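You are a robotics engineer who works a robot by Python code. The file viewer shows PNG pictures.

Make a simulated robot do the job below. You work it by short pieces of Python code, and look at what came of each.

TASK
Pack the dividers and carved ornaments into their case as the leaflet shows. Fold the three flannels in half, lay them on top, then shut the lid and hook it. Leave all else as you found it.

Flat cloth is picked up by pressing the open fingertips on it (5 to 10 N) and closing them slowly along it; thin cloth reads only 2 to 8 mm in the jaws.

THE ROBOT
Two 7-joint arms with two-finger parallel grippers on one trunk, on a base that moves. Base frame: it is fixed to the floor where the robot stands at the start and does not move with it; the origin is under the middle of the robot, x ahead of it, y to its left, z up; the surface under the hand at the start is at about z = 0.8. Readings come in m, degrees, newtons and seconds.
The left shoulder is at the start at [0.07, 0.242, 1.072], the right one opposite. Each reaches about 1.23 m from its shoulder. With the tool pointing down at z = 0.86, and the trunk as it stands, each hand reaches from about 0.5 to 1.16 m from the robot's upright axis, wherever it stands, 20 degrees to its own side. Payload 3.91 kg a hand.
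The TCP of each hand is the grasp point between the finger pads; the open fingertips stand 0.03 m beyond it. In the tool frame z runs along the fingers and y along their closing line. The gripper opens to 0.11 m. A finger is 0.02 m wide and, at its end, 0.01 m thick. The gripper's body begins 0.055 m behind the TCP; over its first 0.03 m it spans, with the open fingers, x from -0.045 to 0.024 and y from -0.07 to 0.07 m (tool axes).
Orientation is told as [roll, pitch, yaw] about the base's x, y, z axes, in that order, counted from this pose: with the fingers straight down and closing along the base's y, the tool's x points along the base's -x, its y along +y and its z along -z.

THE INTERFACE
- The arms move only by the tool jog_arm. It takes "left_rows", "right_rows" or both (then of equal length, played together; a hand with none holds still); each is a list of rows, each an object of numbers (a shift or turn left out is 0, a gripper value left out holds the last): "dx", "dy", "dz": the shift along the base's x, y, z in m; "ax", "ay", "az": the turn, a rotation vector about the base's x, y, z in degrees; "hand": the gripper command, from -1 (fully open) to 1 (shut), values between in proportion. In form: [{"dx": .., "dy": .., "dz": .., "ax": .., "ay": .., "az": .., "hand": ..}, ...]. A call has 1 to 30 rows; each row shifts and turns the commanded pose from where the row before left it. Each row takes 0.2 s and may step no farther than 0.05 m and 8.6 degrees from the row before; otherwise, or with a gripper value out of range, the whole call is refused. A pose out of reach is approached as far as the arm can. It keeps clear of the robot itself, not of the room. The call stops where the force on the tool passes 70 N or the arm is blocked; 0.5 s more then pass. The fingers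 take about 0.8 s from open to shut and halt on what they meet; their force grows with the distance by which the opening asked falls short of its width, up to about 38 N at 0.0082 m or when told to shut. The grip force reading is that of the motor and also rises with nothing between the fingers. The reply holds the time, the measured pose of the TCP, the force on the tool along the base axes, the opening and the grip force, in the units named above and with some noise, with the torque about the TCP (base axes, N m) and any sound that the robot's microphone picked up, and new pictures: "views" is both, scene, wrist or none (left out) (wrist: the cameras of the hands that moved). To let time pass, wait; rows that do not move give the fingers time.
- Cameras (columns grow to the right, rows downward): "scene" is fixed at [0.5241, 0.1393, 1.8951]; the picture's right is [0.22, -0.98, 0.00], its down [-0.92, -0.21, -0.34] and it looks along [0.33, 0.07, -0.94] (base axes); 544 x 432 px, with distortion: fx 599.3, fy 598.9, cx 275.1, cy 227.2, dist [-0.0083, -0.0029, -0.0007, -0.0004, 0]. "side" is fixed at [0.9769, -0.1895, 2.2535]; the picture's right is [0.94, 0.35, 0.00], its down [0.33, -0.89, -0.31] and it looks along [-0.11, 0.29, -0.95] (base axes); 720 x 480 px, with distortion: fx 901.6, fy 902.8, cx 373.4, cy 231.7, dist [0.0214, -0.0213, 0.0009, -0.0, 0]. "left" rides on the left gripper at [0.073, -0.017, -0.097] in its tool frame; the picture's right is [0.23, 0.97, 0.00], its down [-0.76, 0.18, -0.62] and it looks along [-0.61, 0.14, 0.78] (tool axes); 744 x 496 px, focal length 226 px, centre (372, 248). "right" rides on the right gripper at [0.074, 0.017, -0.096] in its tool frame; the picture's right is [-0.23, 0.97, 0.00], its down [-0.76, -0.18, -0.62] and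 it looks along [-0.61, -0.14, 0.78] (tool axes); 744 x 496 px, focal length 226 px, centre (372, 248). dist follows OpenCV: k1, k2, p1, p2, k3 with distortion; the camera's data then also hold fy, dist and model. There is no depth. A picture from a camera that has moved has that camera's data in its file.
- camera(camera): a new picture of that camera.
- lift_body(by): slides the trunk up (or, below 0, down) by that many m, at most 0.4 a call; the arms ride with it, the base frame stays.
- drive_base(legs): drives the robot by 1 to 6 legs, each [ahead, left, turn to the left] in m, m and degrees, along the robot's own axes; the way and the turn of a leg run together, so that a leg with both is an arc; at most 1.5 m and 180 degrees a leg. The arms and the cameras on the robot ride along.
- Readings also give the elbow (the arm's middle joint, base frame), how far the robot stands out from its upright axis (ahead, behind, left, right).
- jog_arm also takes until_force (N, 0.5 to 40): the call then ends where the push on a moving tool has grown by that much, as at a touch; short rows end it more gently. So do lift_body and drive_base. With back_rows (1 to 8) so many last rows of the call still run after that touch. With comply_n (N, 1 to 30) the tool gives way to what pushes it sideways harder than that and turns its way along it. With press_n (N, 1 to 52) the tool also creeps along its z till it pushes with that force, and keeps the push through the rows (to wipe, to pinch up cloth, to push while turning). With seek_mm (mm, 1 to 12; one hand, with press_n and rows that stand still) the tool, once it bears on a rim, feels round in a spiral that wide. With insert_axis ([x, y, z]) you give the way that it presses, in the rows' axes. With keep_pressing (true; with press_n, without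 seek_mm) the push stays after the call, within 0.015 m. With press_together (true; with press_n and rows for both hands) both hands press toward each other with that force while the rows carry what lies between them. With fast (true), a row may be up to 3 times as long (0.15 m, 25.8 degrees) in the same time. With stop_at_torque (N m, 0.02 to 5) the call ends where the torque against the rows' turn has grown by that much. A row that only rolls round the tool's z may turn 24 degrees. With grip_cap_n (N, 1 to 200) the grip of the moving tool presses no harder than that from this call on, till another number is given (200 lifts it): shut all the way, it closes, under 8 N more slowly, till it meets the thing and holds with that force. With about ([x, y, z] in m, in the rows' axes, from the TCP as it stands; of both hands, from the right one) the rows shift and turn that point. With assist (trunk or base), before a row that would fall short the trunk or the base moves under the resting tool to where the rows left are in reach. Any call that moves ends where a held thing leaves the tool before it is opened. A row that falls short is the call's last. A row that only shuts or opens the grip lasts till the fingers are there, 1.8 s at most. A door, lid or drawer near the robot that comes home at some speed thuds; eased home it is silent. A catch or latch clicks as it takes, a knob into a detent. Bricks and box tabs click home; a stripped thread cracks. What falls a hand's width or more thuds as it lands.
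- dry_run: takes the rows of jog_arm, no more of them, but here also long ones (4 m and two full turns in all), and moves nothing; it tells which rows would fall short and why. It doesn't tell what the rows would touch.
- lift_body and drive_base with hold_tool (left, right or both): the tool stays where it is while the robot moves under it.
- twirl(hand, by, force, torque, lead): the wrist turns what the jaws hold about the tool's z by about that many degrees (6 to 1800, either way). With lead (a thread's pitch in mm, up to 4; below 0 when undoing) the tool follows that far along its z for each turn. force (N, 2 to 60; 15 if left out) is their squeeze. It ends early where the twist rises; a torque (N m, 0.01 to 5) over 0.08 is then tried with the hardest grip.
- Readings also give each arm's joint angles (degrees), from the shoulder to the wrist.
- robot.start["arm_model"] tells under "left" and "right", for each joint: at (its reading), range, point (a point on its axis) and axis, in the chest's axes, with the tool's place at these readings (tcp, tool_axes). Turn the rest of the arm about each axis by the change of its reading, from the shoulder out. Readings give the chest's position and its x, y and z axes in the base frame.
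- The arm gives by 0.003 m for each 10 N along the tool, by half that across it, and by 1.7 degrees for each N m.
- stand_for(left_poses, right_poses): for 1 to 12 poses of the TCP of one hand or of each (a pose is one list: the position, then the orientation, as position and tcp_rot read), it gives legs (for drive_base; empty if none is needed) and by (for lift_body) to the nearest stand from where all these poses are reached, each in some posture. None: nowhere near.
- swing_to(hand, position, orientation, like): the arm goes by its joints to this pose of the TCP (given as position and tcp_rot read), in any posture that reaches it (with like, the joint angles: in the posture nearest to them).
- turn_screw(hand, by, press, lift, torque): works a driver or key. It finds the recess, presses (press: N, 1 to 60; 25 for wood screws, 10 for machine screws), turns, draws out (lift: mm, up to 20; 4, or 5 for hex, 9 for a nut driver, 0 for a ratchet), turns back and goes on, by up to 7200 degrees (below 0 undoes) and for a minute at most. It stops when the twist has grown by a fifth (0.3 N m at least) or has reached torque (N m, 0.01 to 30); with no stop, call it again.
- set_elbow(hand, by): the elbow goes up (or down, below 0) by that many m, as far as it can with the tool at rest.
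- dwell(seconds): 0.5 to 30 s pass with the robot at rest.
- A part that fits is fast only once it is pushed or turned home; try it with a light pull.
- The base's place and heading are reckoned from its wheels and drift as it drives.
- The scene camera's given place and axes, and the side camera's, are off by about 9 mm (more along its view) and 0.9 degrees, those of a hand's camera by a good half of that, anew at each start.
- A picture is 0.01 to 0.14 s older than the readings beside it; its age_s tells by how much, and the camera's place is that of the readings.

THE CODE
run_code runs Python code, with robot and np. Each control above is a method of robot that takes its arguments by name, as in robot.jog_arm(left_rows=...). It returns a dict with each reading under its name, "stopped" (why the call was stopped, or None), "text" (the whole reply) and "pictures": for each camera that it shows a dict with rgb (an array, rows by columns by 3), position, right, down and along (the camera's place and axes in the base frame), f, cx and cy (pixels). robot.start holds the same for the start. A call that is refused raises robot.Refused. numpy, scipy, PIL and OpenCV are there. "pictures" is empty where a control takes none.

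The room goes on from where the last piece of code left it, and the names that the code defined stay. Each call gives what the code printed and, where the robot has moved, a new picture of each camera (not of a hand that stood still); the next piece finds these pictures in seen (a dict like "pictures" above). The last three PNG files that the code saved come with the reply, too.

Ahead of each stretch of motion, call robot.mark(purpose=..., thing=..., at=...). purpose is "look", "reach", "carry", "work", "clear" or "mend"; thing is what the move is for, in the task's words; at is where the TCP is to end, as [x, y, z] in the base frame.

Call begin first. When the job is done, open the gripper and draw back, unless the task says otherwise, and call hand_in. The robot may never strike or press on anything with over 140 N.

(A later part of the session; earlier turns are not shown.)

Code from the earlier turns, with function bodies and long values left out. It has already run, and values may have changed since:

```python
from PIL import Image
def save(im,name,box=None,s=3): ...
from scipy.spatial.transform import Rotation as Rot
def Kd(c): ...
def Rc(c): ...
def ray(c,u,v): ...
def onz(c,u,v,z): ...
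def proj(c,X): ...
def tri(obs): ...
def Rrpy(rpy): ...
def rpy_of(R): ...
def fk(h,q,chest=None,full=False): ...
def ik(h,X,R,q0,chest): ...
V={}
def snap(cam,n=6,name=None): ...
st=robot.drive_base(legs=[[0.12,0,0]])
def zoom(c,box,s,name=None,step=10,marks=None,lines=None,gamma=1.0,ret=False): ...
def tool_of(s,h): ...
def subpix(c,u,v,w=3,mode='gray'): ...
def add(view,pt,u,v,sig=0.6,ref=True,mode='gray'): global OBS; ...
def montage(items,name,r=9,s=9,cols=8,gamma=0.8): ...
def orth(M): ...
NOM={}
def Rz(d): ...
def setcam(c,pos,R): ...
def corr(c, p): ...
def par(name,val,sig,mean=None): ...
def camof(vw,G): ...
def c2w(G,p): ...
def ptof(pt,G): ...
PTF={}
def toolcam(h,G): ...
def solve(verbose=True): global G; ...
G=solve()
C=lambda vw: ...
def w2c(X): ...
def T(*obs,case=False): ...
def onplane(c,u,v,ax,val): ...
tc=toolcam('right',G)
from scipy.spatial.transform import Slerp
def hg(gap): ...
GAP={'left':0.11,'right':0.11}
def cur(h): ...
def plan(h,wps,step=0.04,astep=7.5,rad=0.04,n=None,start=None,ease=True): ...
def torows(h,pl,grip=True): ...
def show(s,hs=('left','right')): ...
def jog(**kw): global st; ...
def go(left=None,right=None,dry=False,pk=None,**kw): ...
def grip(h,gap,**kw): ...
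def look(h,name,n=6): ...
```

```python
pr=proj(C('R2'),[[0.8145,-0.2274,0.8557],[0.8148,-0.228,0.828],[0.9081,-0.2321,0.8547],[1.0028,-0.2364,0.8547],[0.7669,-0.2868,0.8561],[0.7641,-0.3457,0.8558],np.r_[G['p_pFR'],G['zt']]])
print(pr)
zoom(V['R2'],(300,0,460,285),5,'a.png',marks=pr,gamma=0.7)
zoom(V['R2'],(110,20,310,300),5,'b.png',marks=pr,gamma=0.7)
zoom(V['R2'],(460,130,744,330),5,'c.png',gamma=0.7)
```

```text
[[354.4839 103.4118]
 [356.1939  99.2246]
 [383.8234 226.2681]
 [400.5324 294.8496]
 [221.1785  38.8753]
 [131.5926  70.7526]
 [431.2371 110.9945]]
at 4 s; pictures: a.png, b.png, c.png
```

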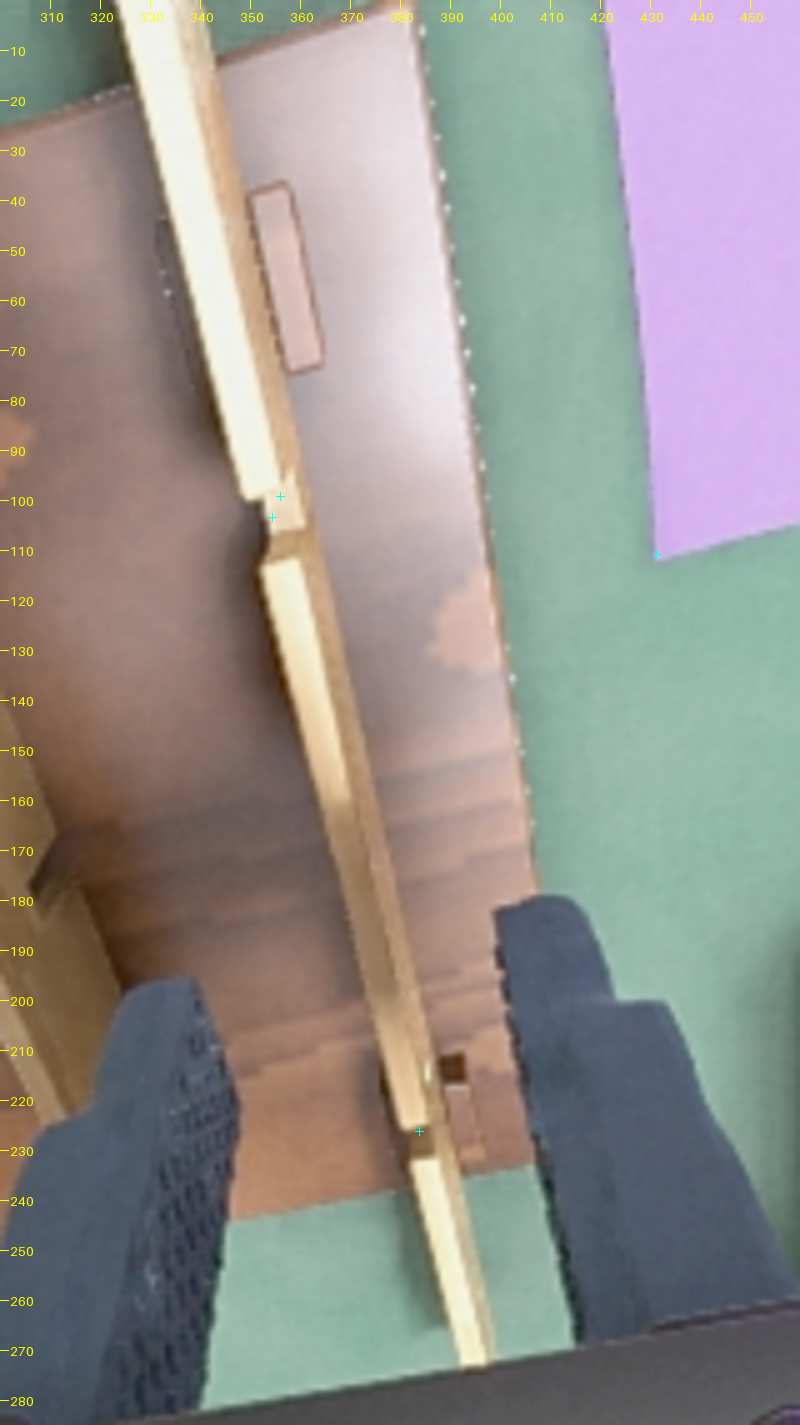

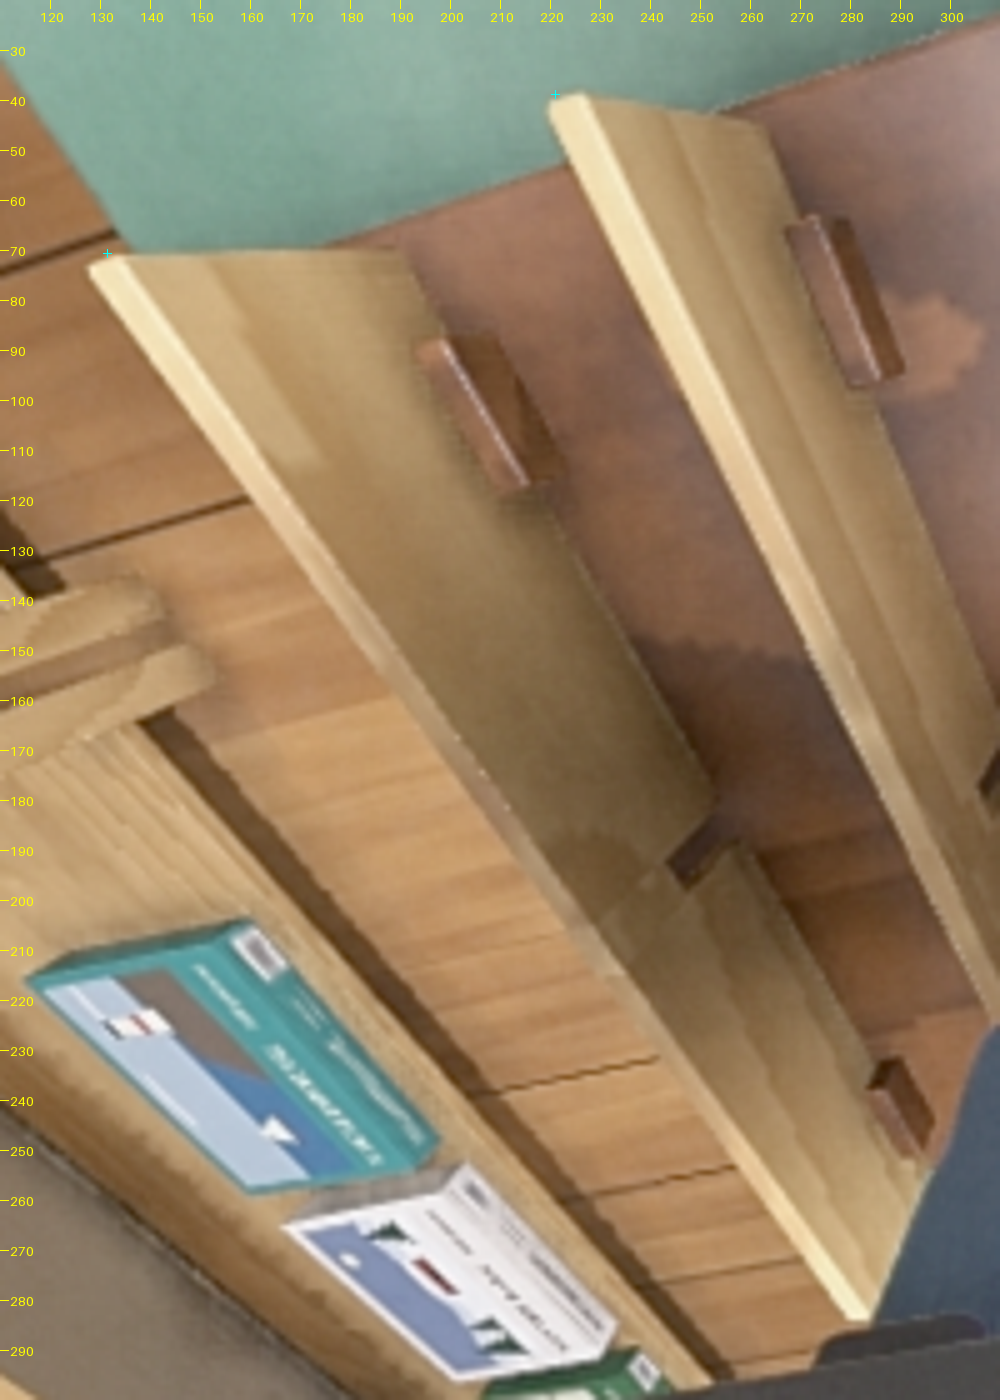

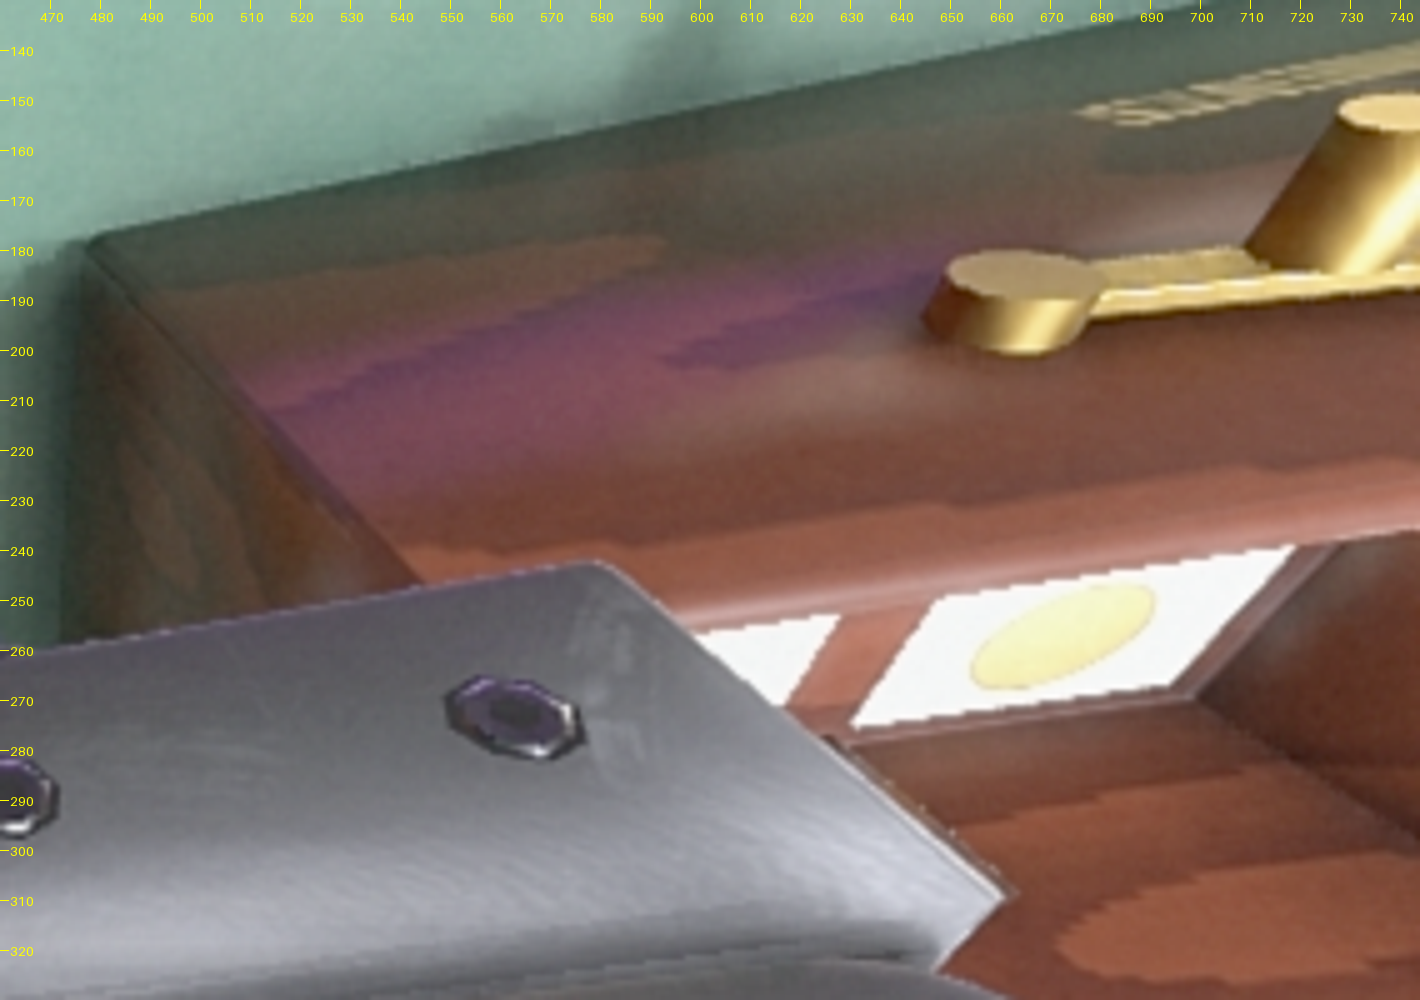

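```python
def addp(name,*obs,sig=0.7):
    for v,u,w in obs: add(v,('pt',name),u,w,sig,ref=False)
add('R2',('tab','pFR'),431.2,112,0.7,ref=False)
add('R2',('lab',1,1,1,-1),629.7,275.7,0.7,ref=False); add('R2',('lab',1,1,1,1),694,266.7,0.7,ref=False)
addp('Lnear',('S1',511.7,367),('R0',518.3,105.7))
addp('Lfar',('S1',531.5,216.3),('L0',59.3,247),('L1',19.5,193))
addp('Ls1',('S1',518.7,314),('R1',517,81),('R2',354,105.7))
addp('Ls2',('S1',525.3,264.3),('R1',501.8,169.5),('R0',492.8,241),('L0',30.5,206.3),('R2',384,228.7))
addp('Ls1b',('S1',513.3,316.3),('R1',504,79),('L0',13.3,148),('R2',356.3,100.7))
addp('s1near',('R0',458.7,162),('R1',457.5,36.3),('R2',223.3,39.3))
addp('s2near',('R0',411,170.7),('R1',395.5,51.5),('R2',131.3,71.8))
addp('s1far',('R1',452.3,207.7),('L0',6,219))
addp('s2far',('R1',410.2,214.7),('R2',281.3,283.3))
addp('caseFRb',('S1',462,259),('L1',94.5,143.7),('R1',555,142),('R2',477,177.5))
addp('floorBL',('S1',337,134.8),('D1',526.3,357),('R1',696.5,224.5),('R2',699,269.7))
addp('pivot',('S1',426,238),('L1',107,170),('R1',689.5,139.5),('R2',664.7,185))
addp('knob',('S1',456,22),('D1',573.5,432.5))
addp('leafTR',('S1',342,51),('D1',573,314)); addp('leafBR',('S1',311,194),('L1',277,214))
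addp('belltop',('S0',270.3,211.7),('D1',426.3,255.8),('L0',304.5,251.7),('L1',307.3,200.3))
addp('toadtop',('S0',192.4,185),('D1',469.5,176),('L0',374.7,270.7),('L1',388,227.5))
addp('firtip',('S0',132,176),('D1',487.3,114),('L0',424,277.5))
G=solve()
a,b,c,d=[G['p_'+k] for k in('Lnear','Ls1','Ls2','Lfar')]
print((a+d)/2,(b+c)/2,np.linalg.norm(d-a),np.linalg.norm(c-b),np.degrees(np.arctan2(*(d-a)[1::-1])))
print(onz(C('R2'),348.7,100,0.855)-onz(C('R2'),356.3,98,0.855), onz(C('R2'),352.3,112.7,0.855)-onz(C('R2'),348.7,100,0.855))
```

```text
S1 rms 0.33 []
D1 rms 0.44 []
R1 rms 0.76 [(('lab', 1, 1, 1, 1), [-0.9, -1.5])]
L1 rms 0.36 []
L0 rms 0.31 []
R0 rms 0.40 []
S0 rms 0.27 []
D0 rms 0.33 []
R2 rms 0.36 []
right rms 0.33 []
left rms 0.71 []
scene [-0.0026 -0.0038  0.0004  0.3563  0.057  -0.3925] +- [0.0035 0.0038 0.0021 0.1964 0.1743 0.1106]
side [ 0.0001 -0.0028 -0.0007 -0.2465 -0.131   0.1739] +- [0.0047 0.0043 0.0031 0.162  0.1838 0.1247]
left [ 0.0024  0.0011  0.0027 -0.1861  0.0426  0.0771] +- [0.0004 0.0008 0.0013 0.1903 0.1187 0.1021]
right [-0.0001  0.0069  0.0068  0.314  -0.099  -0.4891] +- [0.0004 0.0009 0.0013 0.2234 0.1399 0.1175]
pre [-0.0006  0.      0.0463] +- [0.0008 0.0012 0.0792]
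fing [0.0098 0.03   0.0551] +- [0.0002 0.001  0.0004]
zt [0.7982] +- [0.0018]
case [ 1.0215  0.0106 -3.1675  0.8055] +- [0.0013 0.0007 0.1348 0.0021]
lab [0.097  0.096  0.0746 0.0744] +- [0.0004 0.0003 0.0004 0.0003]
p_Lnear [ 0.7208 -0.2236  0.8564] +- [0.0011 0.001  0.0024]
p_Lfar [ 1.0038 -0.2359  0.8562] +- [0.0017 0.0019 0.0025]
p_Ls1 [ 0.8156 -0.2277  0.8572] +- [0.0009 0.0007 0.002 ]
p_Ls2 [ 0.9092 -0.232   0.8562] +- [0.0011 0.0007 0.0019]
p_Ls1b [ 0.8157 -0.228   0.8294] +- [0.0009 0.0007 0.0019]
p_s1near [ 0.7675 -0.2861  0.8547] +- [0.0009 0.0007 0.0018]
p_s2near [ 0.7648 -0.3454  0.8558] +- [0.0009 0.0008 0.0018]
p_s1far [ 0.9512 -0.294   0.8558] +- [0.0014 0.001  0.0021]
p_s2far [ 0.948  -0.3546  0.8561] +- [0.0016 0.0011 0.0023]
p_caseFRb [ 0.9142 -0.1334  0.7976] +- [0.0011 0.0008 0.002 ]
p_floorBL [1.1207 0.1465 0.8063] +- [0.0017 0.0012 0.0024]
p_pivot [ 0.9106 -0.0456  0.8806] +- [0.001  0.0008 0.0017]
p_knob [1.169  0.0024 1.1366] +- [0.002  0.0013 0.0029]
p_leafTR [1.1373 0.1659 1.0591] +- [0.002  0.0014 0.0033]
p_leafBR [0.9822 0.173  0.8031] +- [0.003  0.0014 0.0053]
p_belltop [0.9146 0.2399 0.8424] +- [0.0015 0.001  0.0026]
p_toadtop [0.9366 0.3977 0.8419] +- [0.0017 0.0013 0.0028]
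p_firtip [0.929  0.5147 0.8452] +- [0.0019 0.0018 0.0031]
[ 0.8623 -0.2298  0.8563] [ 0.8624 -0.2299  0.8567] 0.2832574313922931 0.09369932860564914 -2.486766041611534
[-0.0003 -0.0048  0.    ] [ 0.007  -0.0001  0.    ]
at 4 s; pictures: none, as the robot has not moved
```

```python
def cam2tool(c,h):
    A=orth(Rc(c)).T@NOM[h][1]; return np.array(c['position'])-A@NOM[h][0],A
for i in range(4):
    X,A=cam2tool(robot.camera(camera='right')['pictures']['right'],'right'); print(X,rpy_of(A))
def precise(h,n=5):
    c=snap(h,n); X,A=cam2tool(c,h); st[h+'_position']=X.round(5).tolist(); st[h+'_tcp_rot']=rpy_of(A).round(3).tolist(); return c
def look(h,name,n=6):
    c=precise(h,n); V[name]=c; c['tool']=cur(h); return c
precise('right')
go(right=[([0.8623,-0.2299,0.861],[0,0,-2.5],0.02)],pk=dict(step=0.025))
look('right','R3')
print(cur('right')[0],rpy_of(cur('right')[1]))
```

```text
[ 0.8631 -0.2301  0.9257] [-0.2529  0.0964 -2.4793]
[ 0.8631 -0.2301  0.9257] [-0.2529  0.0964 -2.4793]
[ 0.8631 -0.2301  0.9257] [-0.2529  0.0964 -2.4793]
[ 0.8631 -0.2301  0.9257] [-0.2529  0.0964 -2.4793]
right [0.8616, -0.2299, 0.8605] [0.0, -0.1, -2.5] F [-0.2, 0.3, 0.4] T [-0.04, -0.03, 0.01] gap 0.0214 grip 0.0 q [98.1, 50.2, -102.0, 109.5, -87.5, 82.6, -118.9]
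  t 5.6 stopped None ["right joints allow a turn about the tool's z of: [290.0, -50.0]"]
[ 0.8623 -0.2302  0.8606] [-0.021 -0.087 -2.462]
at 6 s; pictures: scene, right, side
```

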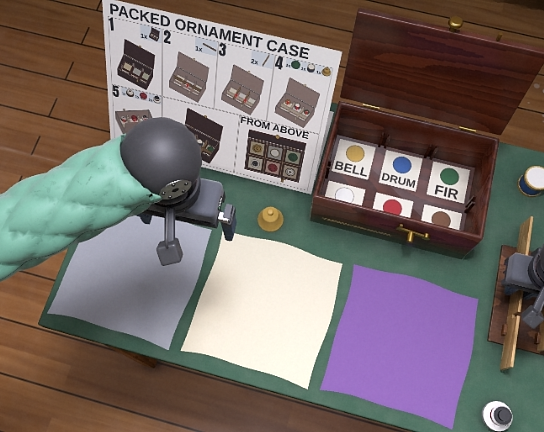

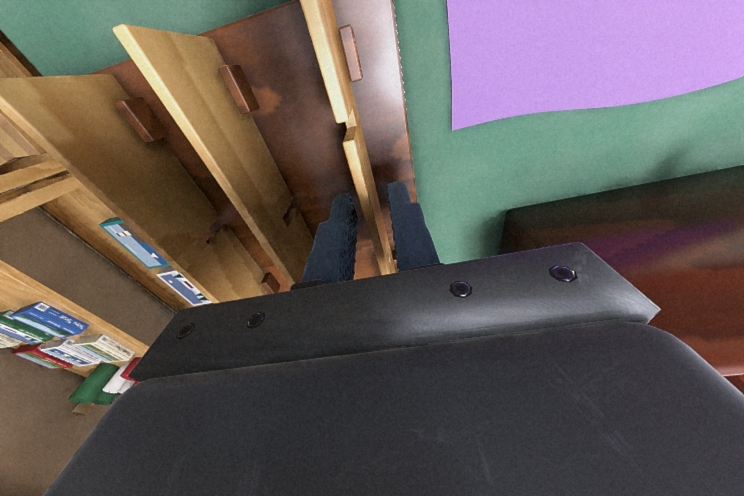

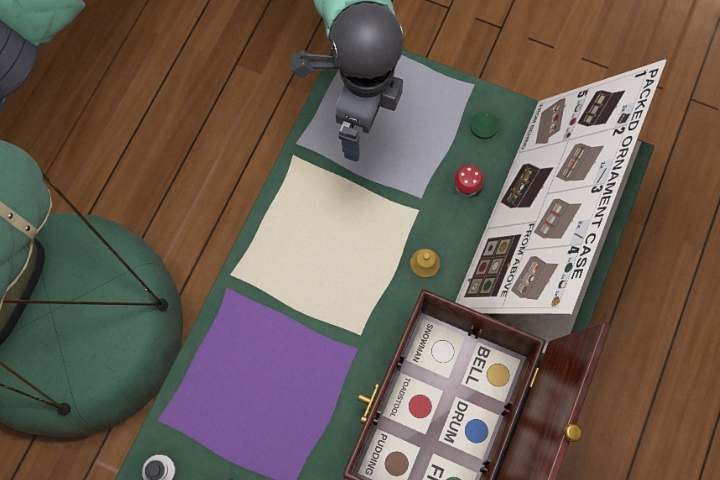

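```python
NOM['right']=(np.array([0.0728,0.01675,-0.0962]),NOM['right'][1]); NOM['left']=(np.array([0.0735,-0.01705,-0.0968]),NOM['left'][1])
grip('right',0.0)
look('right','R4')
pr=proj(C('R1') if False else camof('R3',G),[G['p_Ls1'],G['p_Ls1b'],G['p_s1near'],np.r_[G['p_pFR'],G['zt']],G['p_caseFRb']]); print(pr)
a=zoom(V['R3'],(290,0,470,285),4,marks=pr,gamma=0.7,ret=True); b=zoom(V['R4'],(290,0,470,285),4,gamma=0.7,ret=True)
def hcat(ims,name):
    M=Image.new('RGB',(sum(i.width for i in ims),max(i.height for i in ims))); x=0
    for i in ims: M.paste(i,(x,0)); x+=i.width
    M.save(name)
hcat([a,b],'a.png')
montage([('R3','',u,v) for u,v in pr],'b.png',r=14,s=9,cols=5)
```

```text
right [0.8617, -0.2295, 0.861] [-0.1, 0.0, -2.5] F [-0.2, 0.0, 0.0] T [-0.01, -0.02, 0.01] gap 0.0042 grip 38.0 q [98.2, 50.1, -102.0, 109.4, -87.4, 82.7, -118.9]
  t 6.4 stopped None ["right joints allow a turn about the tool's z of: [290.0, -50.0]"]
[[345.3646 130.7811]
 [349.804  118.1926]
 [120.4359  24.1261]
 [452.4131 129.3653]
 [506.7137 209.3627]]
at 6 s; pictures: scene, right, side, a.png, b.png
```

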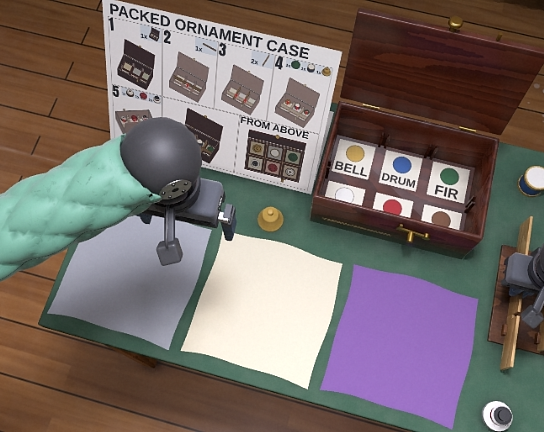

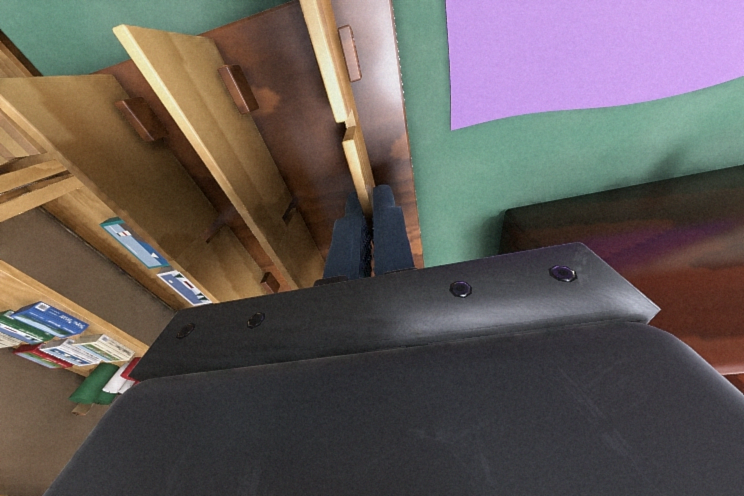

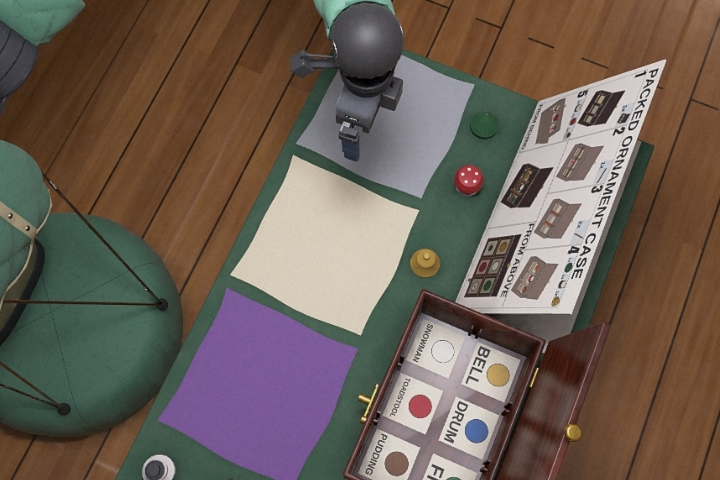

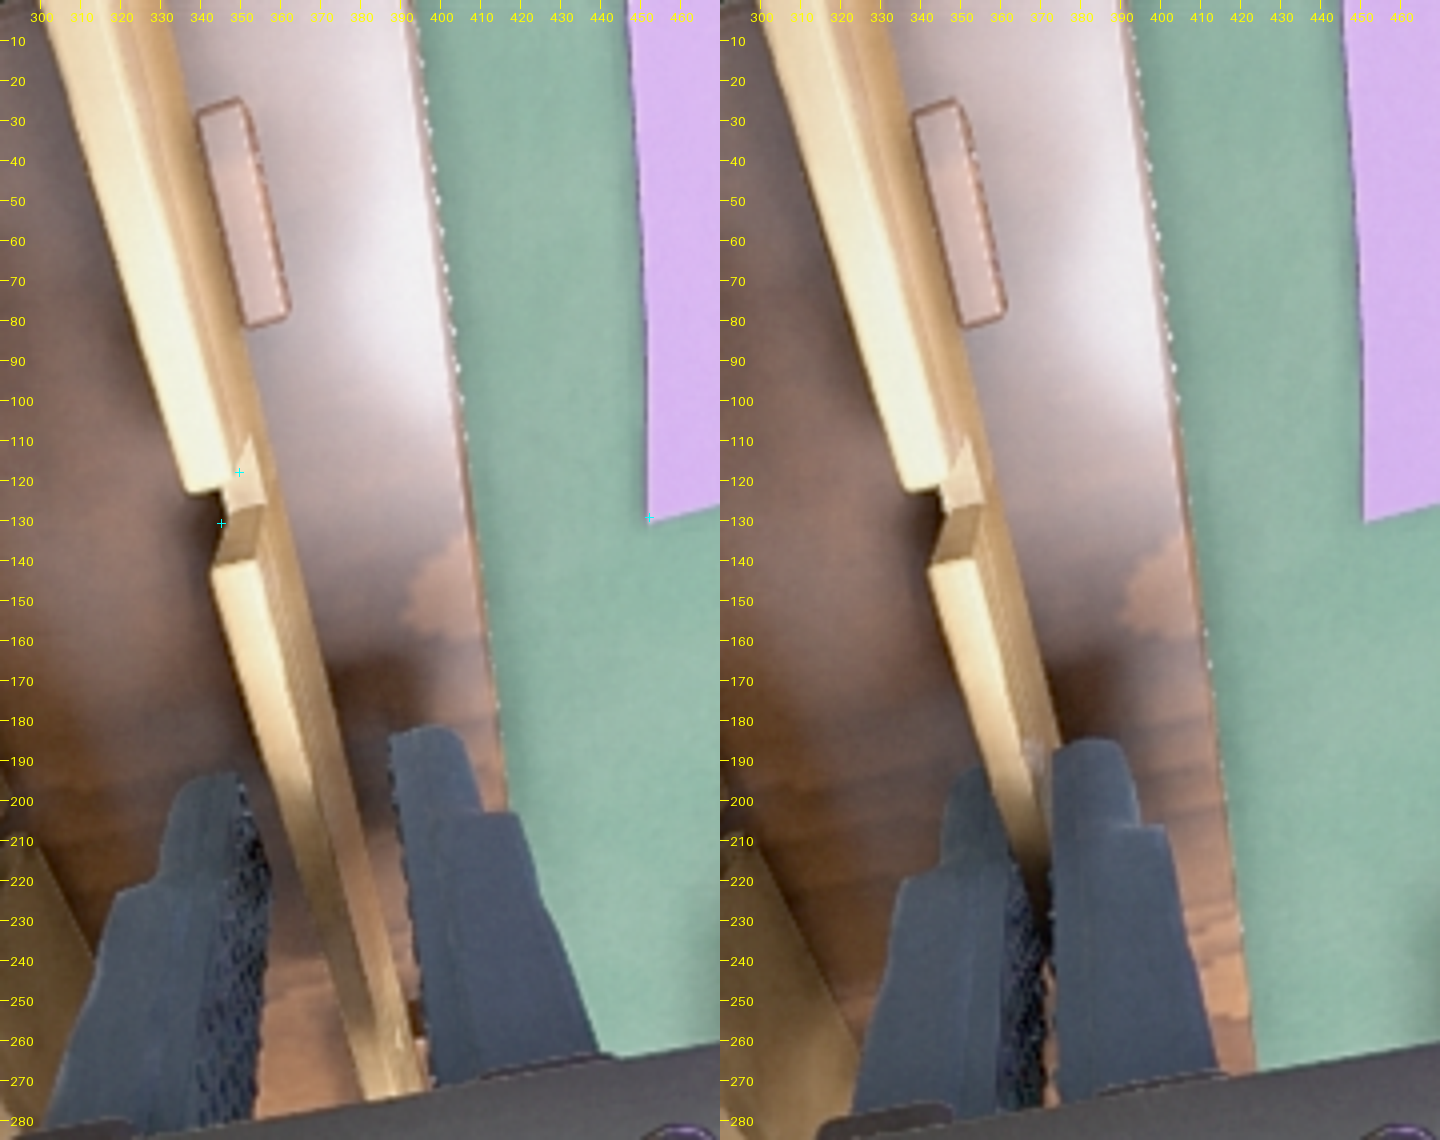

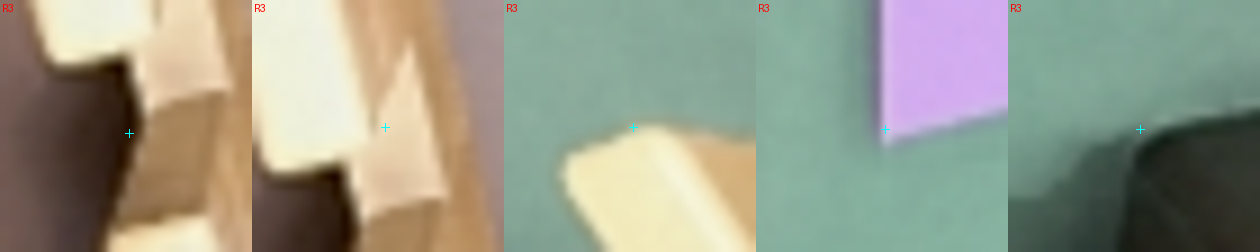

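```python
add('R3',('tab','pFR'),451.7,130.7,0.7,ref=False)
addp('Ls1',('R3',345.3,131.2)); addp('Ls1b',('R3',349.7,119.5)); addp('s1near',('R3',119.2,25.6)); addp('caseFRb',('R3',506.3,210.5),sig=1.0)
G=solve(False)
a,b,c,d=[G['p_'+k] for k in('Lnear','Ls1','Ls2','Lfar')]
mid=((a+d)/2+(b+c))/3; X,A=cur('right'); print('mid',mid,'in tool',A.T@(mid-X),G['case'],G['zt'])
Ldiv_in_tool=A.T@(mid-X)
cx,cy,cyaw,zf=G['case']
robot.mark(purpose='carry',thing='long divider',at=[cx,cy,0.861])
go(right=[([X[0],X[1],0.90],),([0.875,-0.21,0.995],[0,0,-15]),([cx,cy,1.0],[0,0,cyaw-90]),([cx,cy,0.988],)],pk=dict(rad=[0.02,0.04,0.012]))
look('right','R5'); snap('scene',8,'S5'); snap('side',8,'D5')
```

```text
mid [ 0.8619 -0.2296  0.8566] in tool [-0.0002 -0.0001  0.0046] [ 1.0211  0.0105 -3.2064  0.8058] [0.7985]
right [1.0211, 0.0094, 0.9881] [0.3, 0.0, -93.1] F [0.0, 0.1, -0.6] T [-0.02, 0.0, 0.01] gap 0.0042 grip 37.9 q [105.2, 19.2, -101.4, 76.5, -75.3, 86.8, -31.3]
  t 10.1 stopped None ["right joints allow a turn about the tool's z of: [210.0, -140.0]"]
at 10 s; pictures: scene, right, side
```

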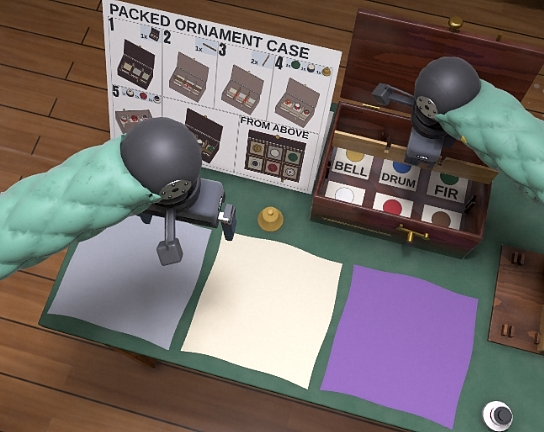

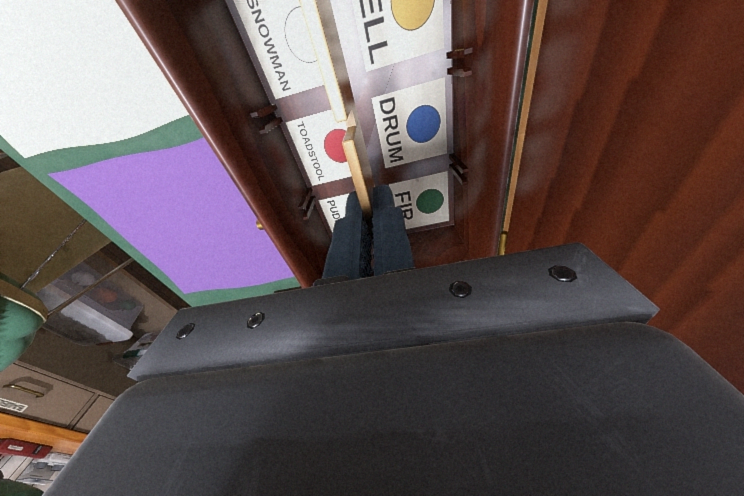

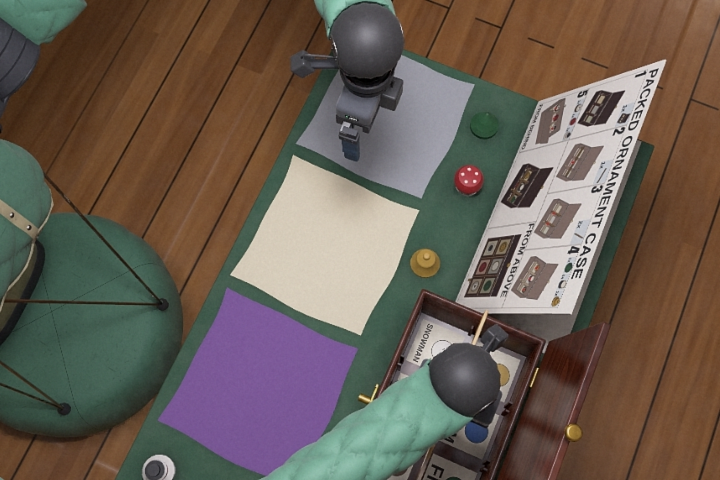

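```python
labs=[('lab',r,c,sx,sy) for r in(1,-1) for c in(1,0,-1) for sx in(1,-1) for sy in(1,-1)]
def labproj(vw): return proj(camof(vw,G),[ptof(l,G) for l in labs])
pr=labproj('R5')
zoom(V['R5'],(220,0,490,250),5.2,'a.png',marks=pr,gamma=0.7)
def divlines(c,X,A,L,off,top=0.0046):
    o=[]
    for sy in(-0.0025,0.0025):
        p=np.array([[off+L/2,sy,top],[off-L/2,sy,top],[off-L/2,sy,top+0.05],[off+L/2,sy,top+0.05],[off+L/2,sy,top]])
        o.append(proj(c,X+p@A.T))
    return o
X,A=cur('right')
zoom(V['S5'],(320,115,510,200),7,'b.png',lines=divlines(C('S5'),X,A,0.283,0),gamma=0.7)
zoom(V['S5'],(320,115,510,200),7,'c.png',gamma=0.7)
```

```text
at 10 s; pictures: a.png, b.png, c.png
```

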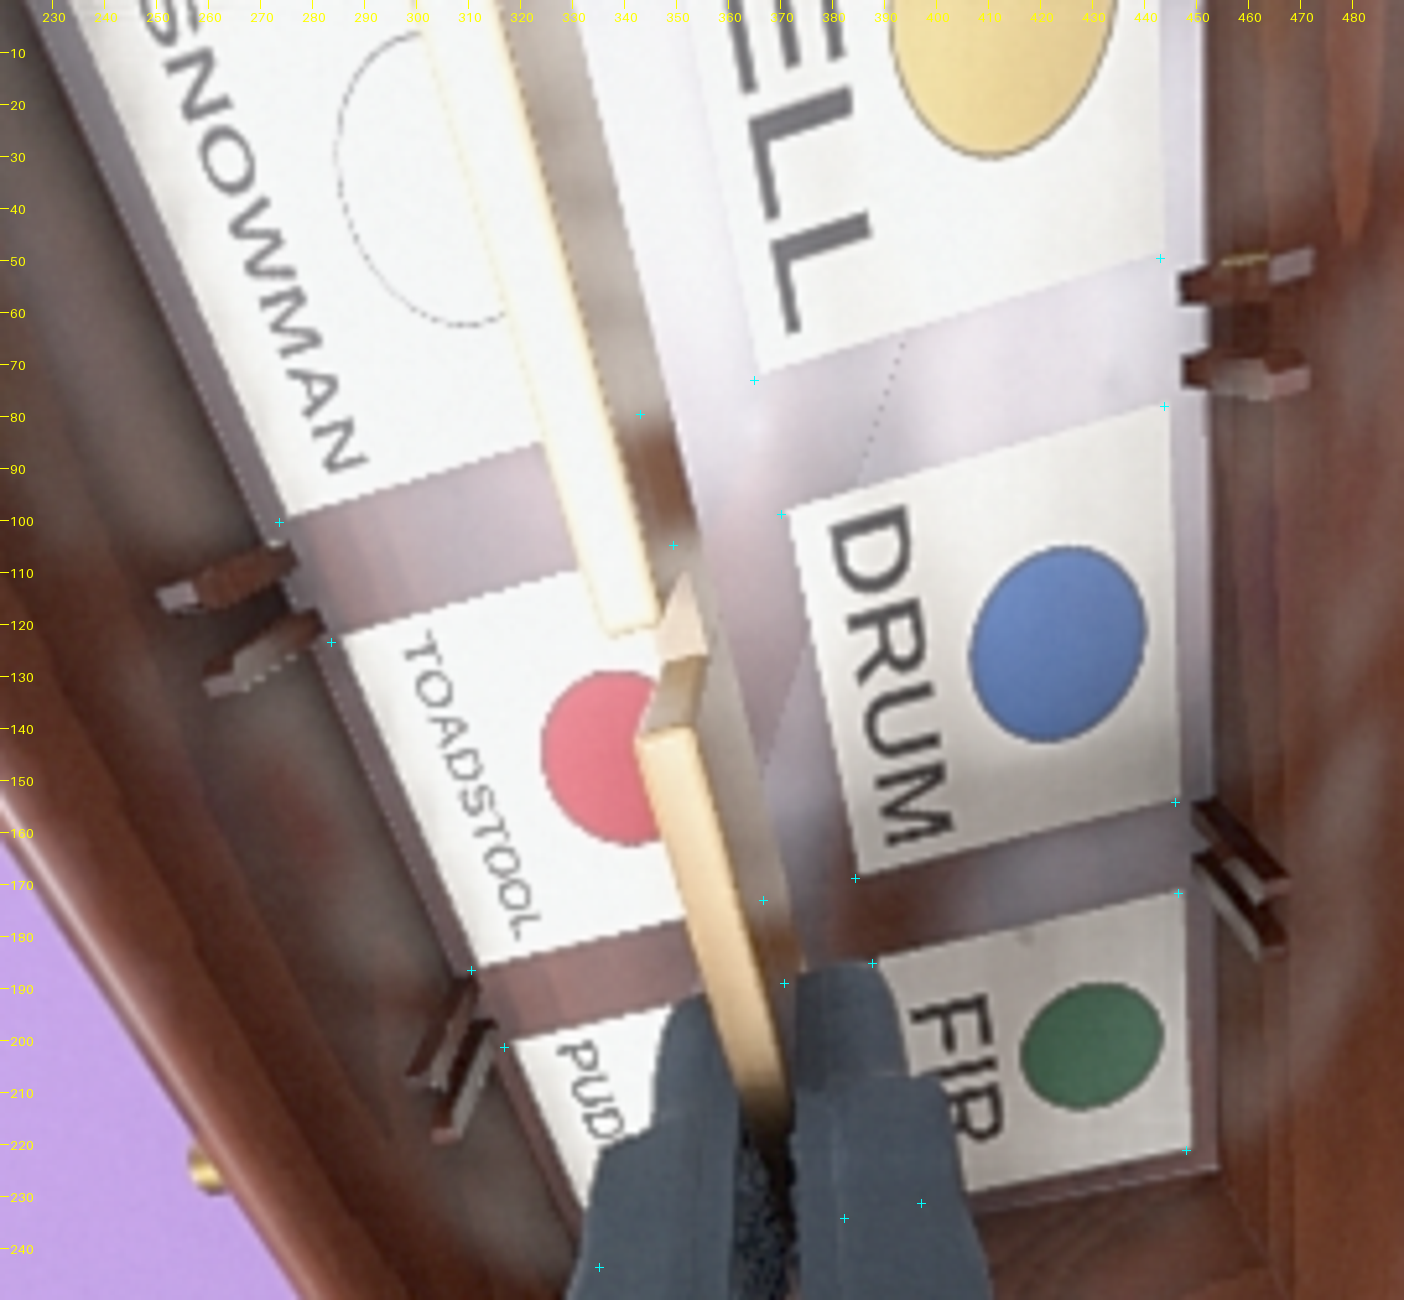

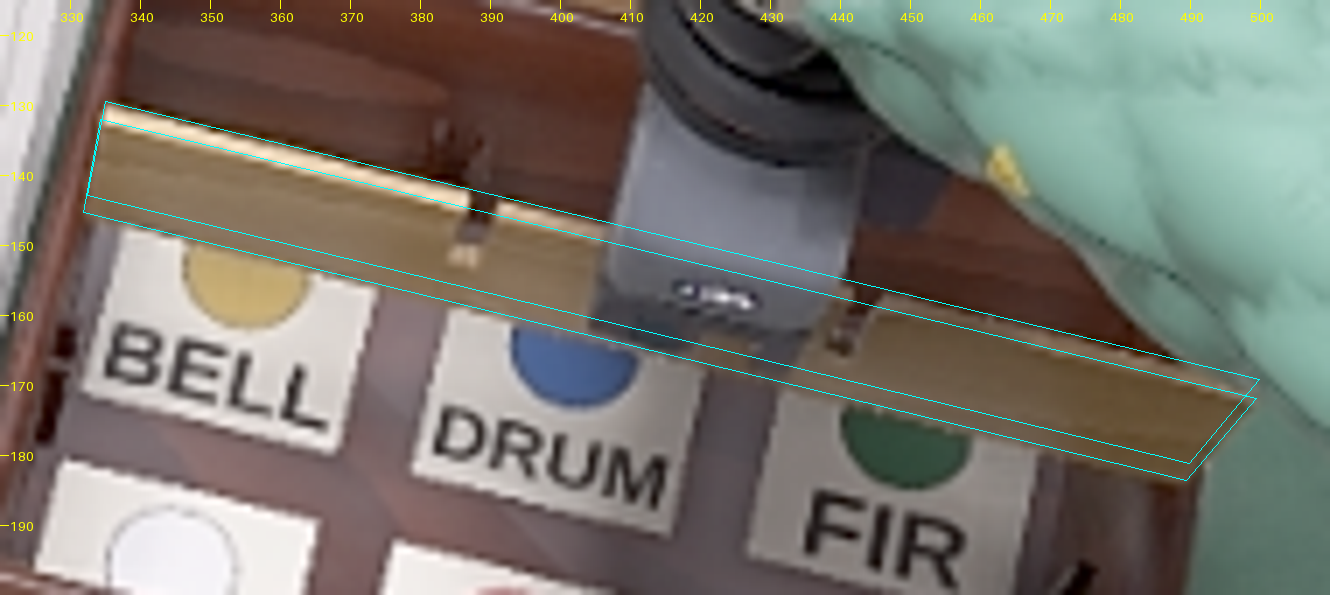

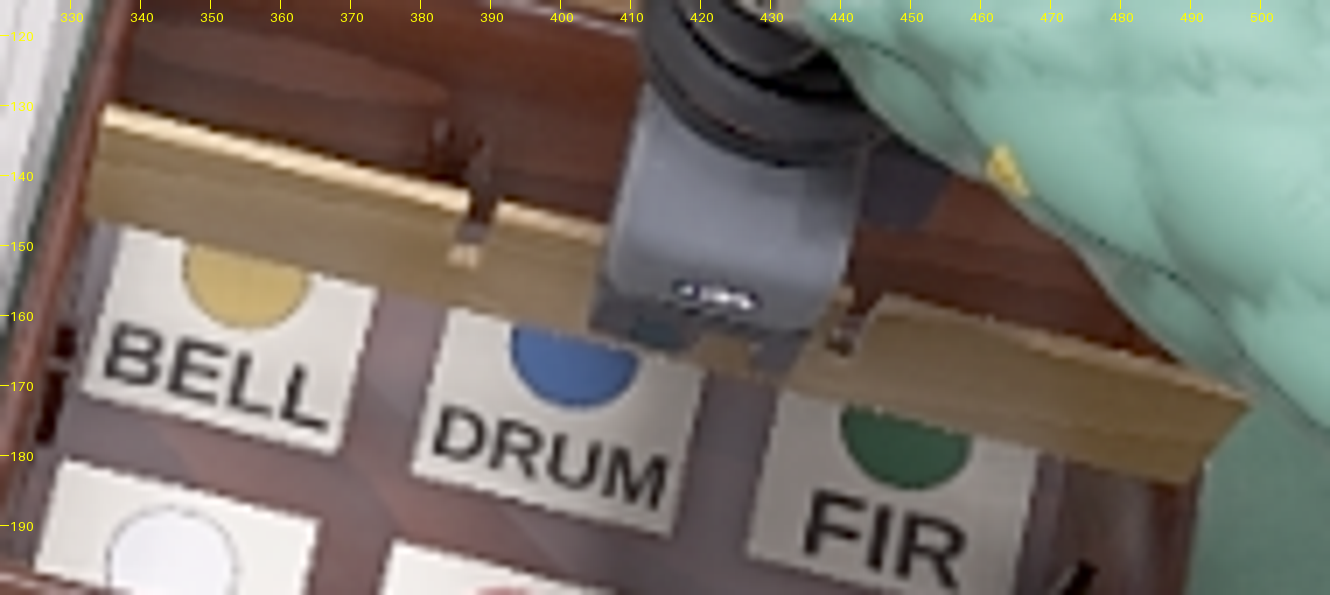

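```python
for a in [((1,1,1,-1),443.7,48.3),((1,1,-1,-1),366.3,72),((1,0,1,1),444.7,77),((1,0,-1,1),371.3,97.7),((1,0,-1,-1),385.5,168),((1,0,1,-1),447,153.3),
 ((1,-1,1,1),447.7,171),((1,-1,1,-1),449.2,221),((-1,1,-1,-1),275.5,99),((-1,0,-1,1),285.5,122),((-1,0,-1,-1),312,185.7),((-1,-1,-1,1),318,200.3)]:
    add('R5',('lab',)+a[0],a[1],a[2],0.4,ref=False)
# guide tops: (side sx, divider sy, post +-)
par('guide',[0.0895,0.0475,0.006,0.856,0,0],[.01,.01,.01,.01,.003,.003])
PTF['guide']=lambda G,sx,sy,sp: c2w(G,[sx*G['guide'][0]+G['guide'][4],sy*G['guide'][1]+sp*G['guide'][2]+G['guide'][5],G['guide'][3]])
for a in [((1,1,1),468.2,51),((1,1,-1),467.7,73),((1,-1,1),465,170.3),((1,-1,-1),464.5,182.7),((-1,1,1),254,115),((-1,1,-1),262.5,132),((-1,-1,1),300.7,207.3),((-1,-1,-1),305.3,218.3)]:
    add('R5',('fn','guide')+a[0],a[1],a[2],0.6,ref=False)
add('R1',('fn','guide',1,1,1),671,248,0.8,ref=False); add('R1',('fn','guide',1,1,-1),661.5,249.3,0.8,ref=False)
add('D1',('fn','guide',1,1,1),511,404.5,0.8,ref=False); add('D1',('fn','guide',1,1,-1),508,412,0.8,ref=False)
add('D1',('fn','guide',-1,1,1),401.7,356,0.8,ref=False); add('D1',('fn','guide',-1,1,-1),398.7,364,0.8,ref=False)
add('D1',('fn','guide',-1,-1,1),378.3,412,0.8,ref=False); add('D1',('fn','guide',-1,-1,-1),375,419.7,0.8,ref=False)
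# held divider seen by fixed cameras
X5,A5=cur('right')
par('held',[0,0.283,0.0046,0.047],[.002,.003,.002,.002])
PTF['held']=lambda G,e,k: X5+A5@np.array([G['held'][0]+e*(G['held'][1]/2 if k=='end' else G['held'][3]),0,G['held'][2]])
add('S5',('fn','held',1,'end'),334.8,131.2,0.5,ref=False); add('S5',('fn','held',-1,'end'),498.8,171.3,0.7,ref=False); add('S5',('fn','held',1,'slot'),388.8,144.2,0.4,ref=False)
add('R5',('fn','held',1,'slot'),344.8,131.2,0.5,ref=False)
G=solve()
zoom(V['D5'],(455,295,515,365),14,'a.png',lines=divlines(C('D5'),X5,A5,0.283,0),gamma=0.7)
zoom(V['D5'],(455,295,515,365),14,'b.png',gamma=0.7)
```

```text
S1 rms 0.33 []
D1 rms 0.53 [(('fn', 'guide', 1, 1, 1), [0.0, -1.6])]
R1 rms 0.79 [(('lab', 1, 1, 1, 1), [-0.6, -1.6])]
L1 rms 0.37 []
L0 rms 0.32 []
R0 rms 0.37 []
S0 rms 0.25 []
D0 rms 0.26 []
R2 rms 0.40 []
R3 rms 0.28 []
R5 rms 0.40 []
S5 rms 0.45 []
right rms 0.31 []
left rms 0.68 []
scene [-0.0002 -0.0042 -0.0001  0.3649  0.183  -0.4281] +- [0.003  0.0035 0.0019 0.1744 0.1486 0.0889]
side [-0.0001 -0.0019 -0.0011 -0.279  -0.1587  0.1907] +- [0.0045 0.004  0.0025 0.1502 0.1728 0.1061]
left [ 0.0024  0.0012  0.0032 -0.2013  0.0266  0.0416] +- [0.0004 0.0007 0.0011 0.1589 0.1053 0.0941]
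right [ 0.0003  0.0063  0.0065  0.3562  0.0252 -0.4923] +- [0.0003 0.0007 0.0011 0.1448 0.0812 0.0953]
pre [-0.0006  0.0001  0.0546] +- [0.0008 0.0012 0.0781]
fing [0.0098 0.0299 0.055 ] +- [0.0002 0.0009 0.0003]
zt [0.7974] +- [0.0012]
case [ 1.0222  0.0107 -3.2072  0.8043] +- [0.0004 0.0005 0.1027 0.0013]
lab [0.0968 0.0962 0.0744 0.0745] +- [0.0003 0.0002 0.0003 0.0002]
p_Lnear [ 0.7207 -0.2235  0.8562] +- [0.0009 0.0009 0.0021]
p_Lfar [ 1.0041 -0.236   0.8553] +- [0.0014 0.0018 0.0021]
p_Ls1 [ 0.8154 -0.2275  0.8563] +- [0.0005 0.0005 0.0016]
p_Ls2 [ 0.9093 -0.2319  0.8555] +- [0.0007 0.0006 0.0015]
p_Ls1b [ 0.8157 -0.2278  0.8287] +- [0.0005 0.0005 0.0015]
p_s1near [ 0.7672 -0.286   0.8548] +- [0.0006 0.0006 0.0014]
p_s2near [ 0.7644 -0.3453  0.8558] +- [0.0006 0.0007 0.0015]
p_s1far [ 0.9513 -0.294   0.855 ] +- [0.0011 0.0009 0.0017]
p_s2far [ 0.9477 -0.3548  0.8561] +- [0.0014 0.0011 0.0021]
p_caseFRb [ 0.9145 -0.1333  0.7969] +- [0.0006 0.0006 0.0014]
p_floorBL [1.1215 0.1467 0.8051] +- [0.0009 0.0011 0.0016]
p_pivot [ 0.9107 -0.0454  0.88  ] +- [0.0006 0.0007 0.0013]
p_knob [1.1695 0.0021 1.1364] +- [0.0015 0.0011 0.0026]
p_leafTR [1.1378 0.1657 1.0591] +- [0.0015 0.0012 0.003 ]
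p_leafBR [0.9826 0.1732 0.8023] +- [0.0028 0.0013 0.0052]
p_belltop [0.915  0.2402 0.8417] +- [0.0011 0.0008 0.0022]
p_toadtop [0.9371 0.3981 0.8413] +- [0.0013 0.0012 0.0025]
p_firtip [0.9295 0.5153 0.8447] +- [0.0014 0.0016 0.0029]
guide [ 0.0907  0.0471  0.0069  0.8547 -0.0001 -0.0003] +- [0.0004 0.0003 0.0002 0.0014 0.0002 0.0003]
held [0.0002 0.2818 0.0049 0.0461] +- [0.0008 0.0014 0.0013 0.0008]
at 10 s; pictures: a.png, b.png
```

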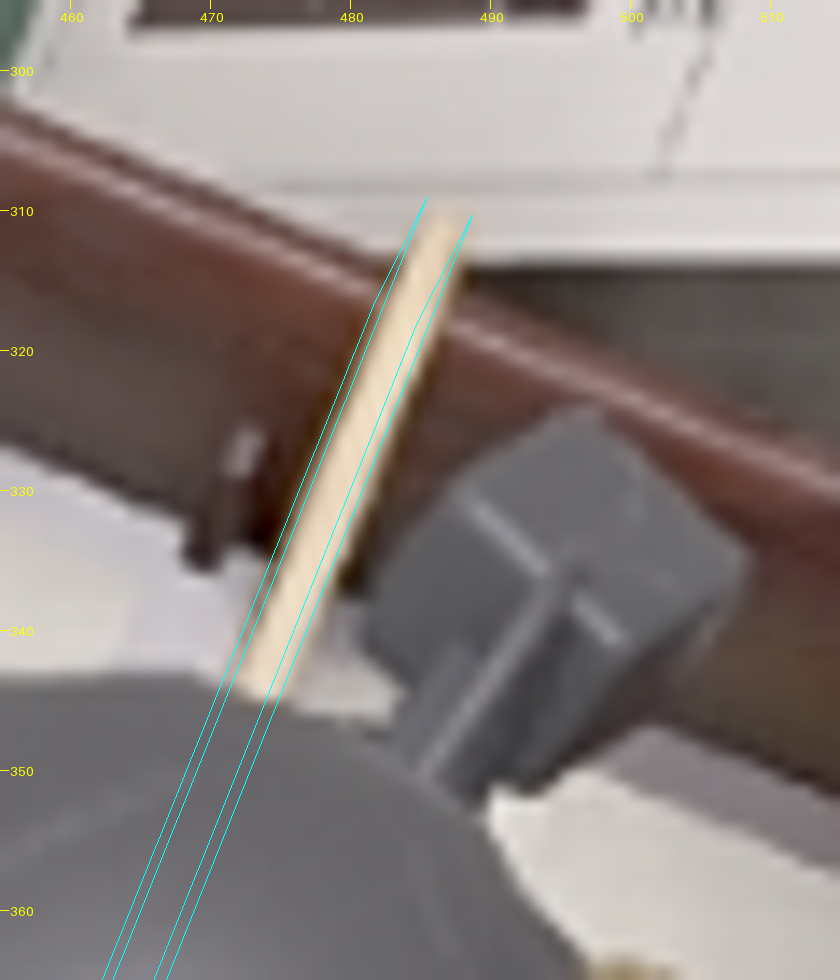

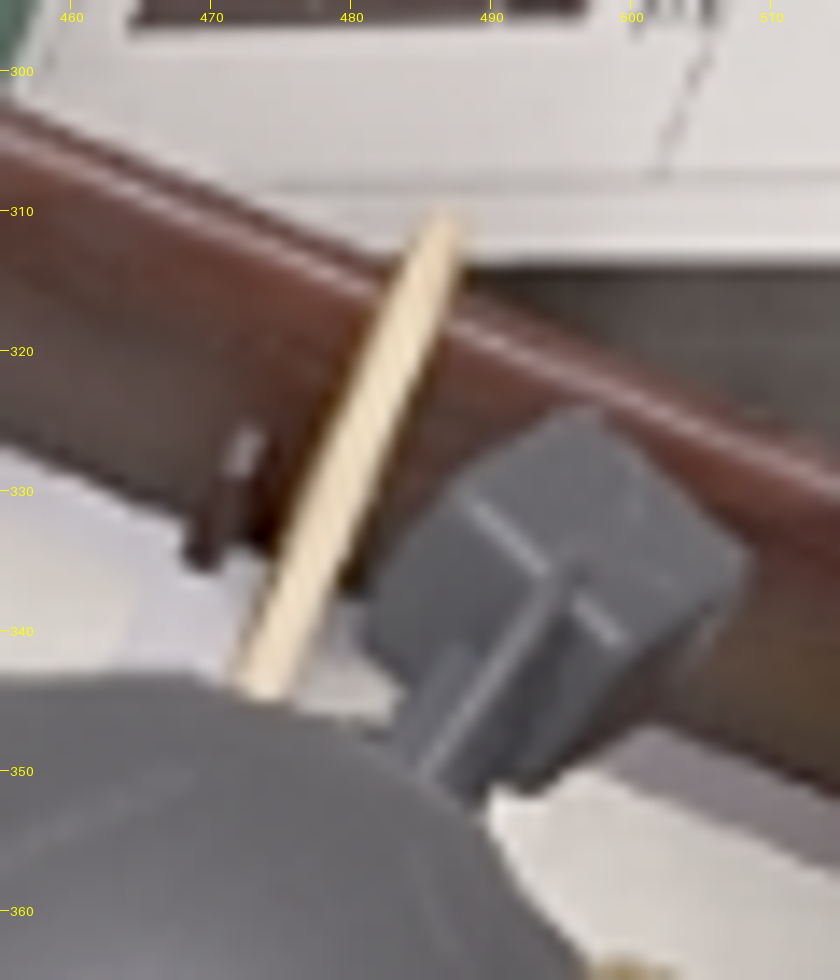

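```python
cx,cy,cyaw,zf=G['case']
tgt=np.array([cx,cy-0.0003,0])
robot.mark(purpose='carry',thing='long divider',at=[cx,cy,0.859])
go(right=[(tgt+[0,0,0.980],[0,0,cyaw-90]),(tgt+[0,0,0.856],)],pk=dict(step=0.01,rad=0.002),until_force=3.5)
look('right','R6')
```

```text
right [1.021, 0.0106, 0.8609] [-0.3, -0.2, -93.4] F [-0.3, 0.3, -0.2] T [-0.02, -0.03, 0.01] gap 0.0042 grip 37.8 q [98.4, 18.9, -104.8, 77.4, -79.7, 80.1, -30.0]
  t 16.0 stopped stopped in row 15 (right hand): the force on the tool changed by as much as was asked; the commanded pose now lies on the row's line, as far along as the tool got ["right joints allow a turn about the tool's z of: [220.0, -140.0]", "stopped in row 15 (right hand): the force on the tool changed by as much as was asked; the commanded pose now lies on the row's line, as far along as the tool got"]
at 16 s; pictures: scene, right, side
```

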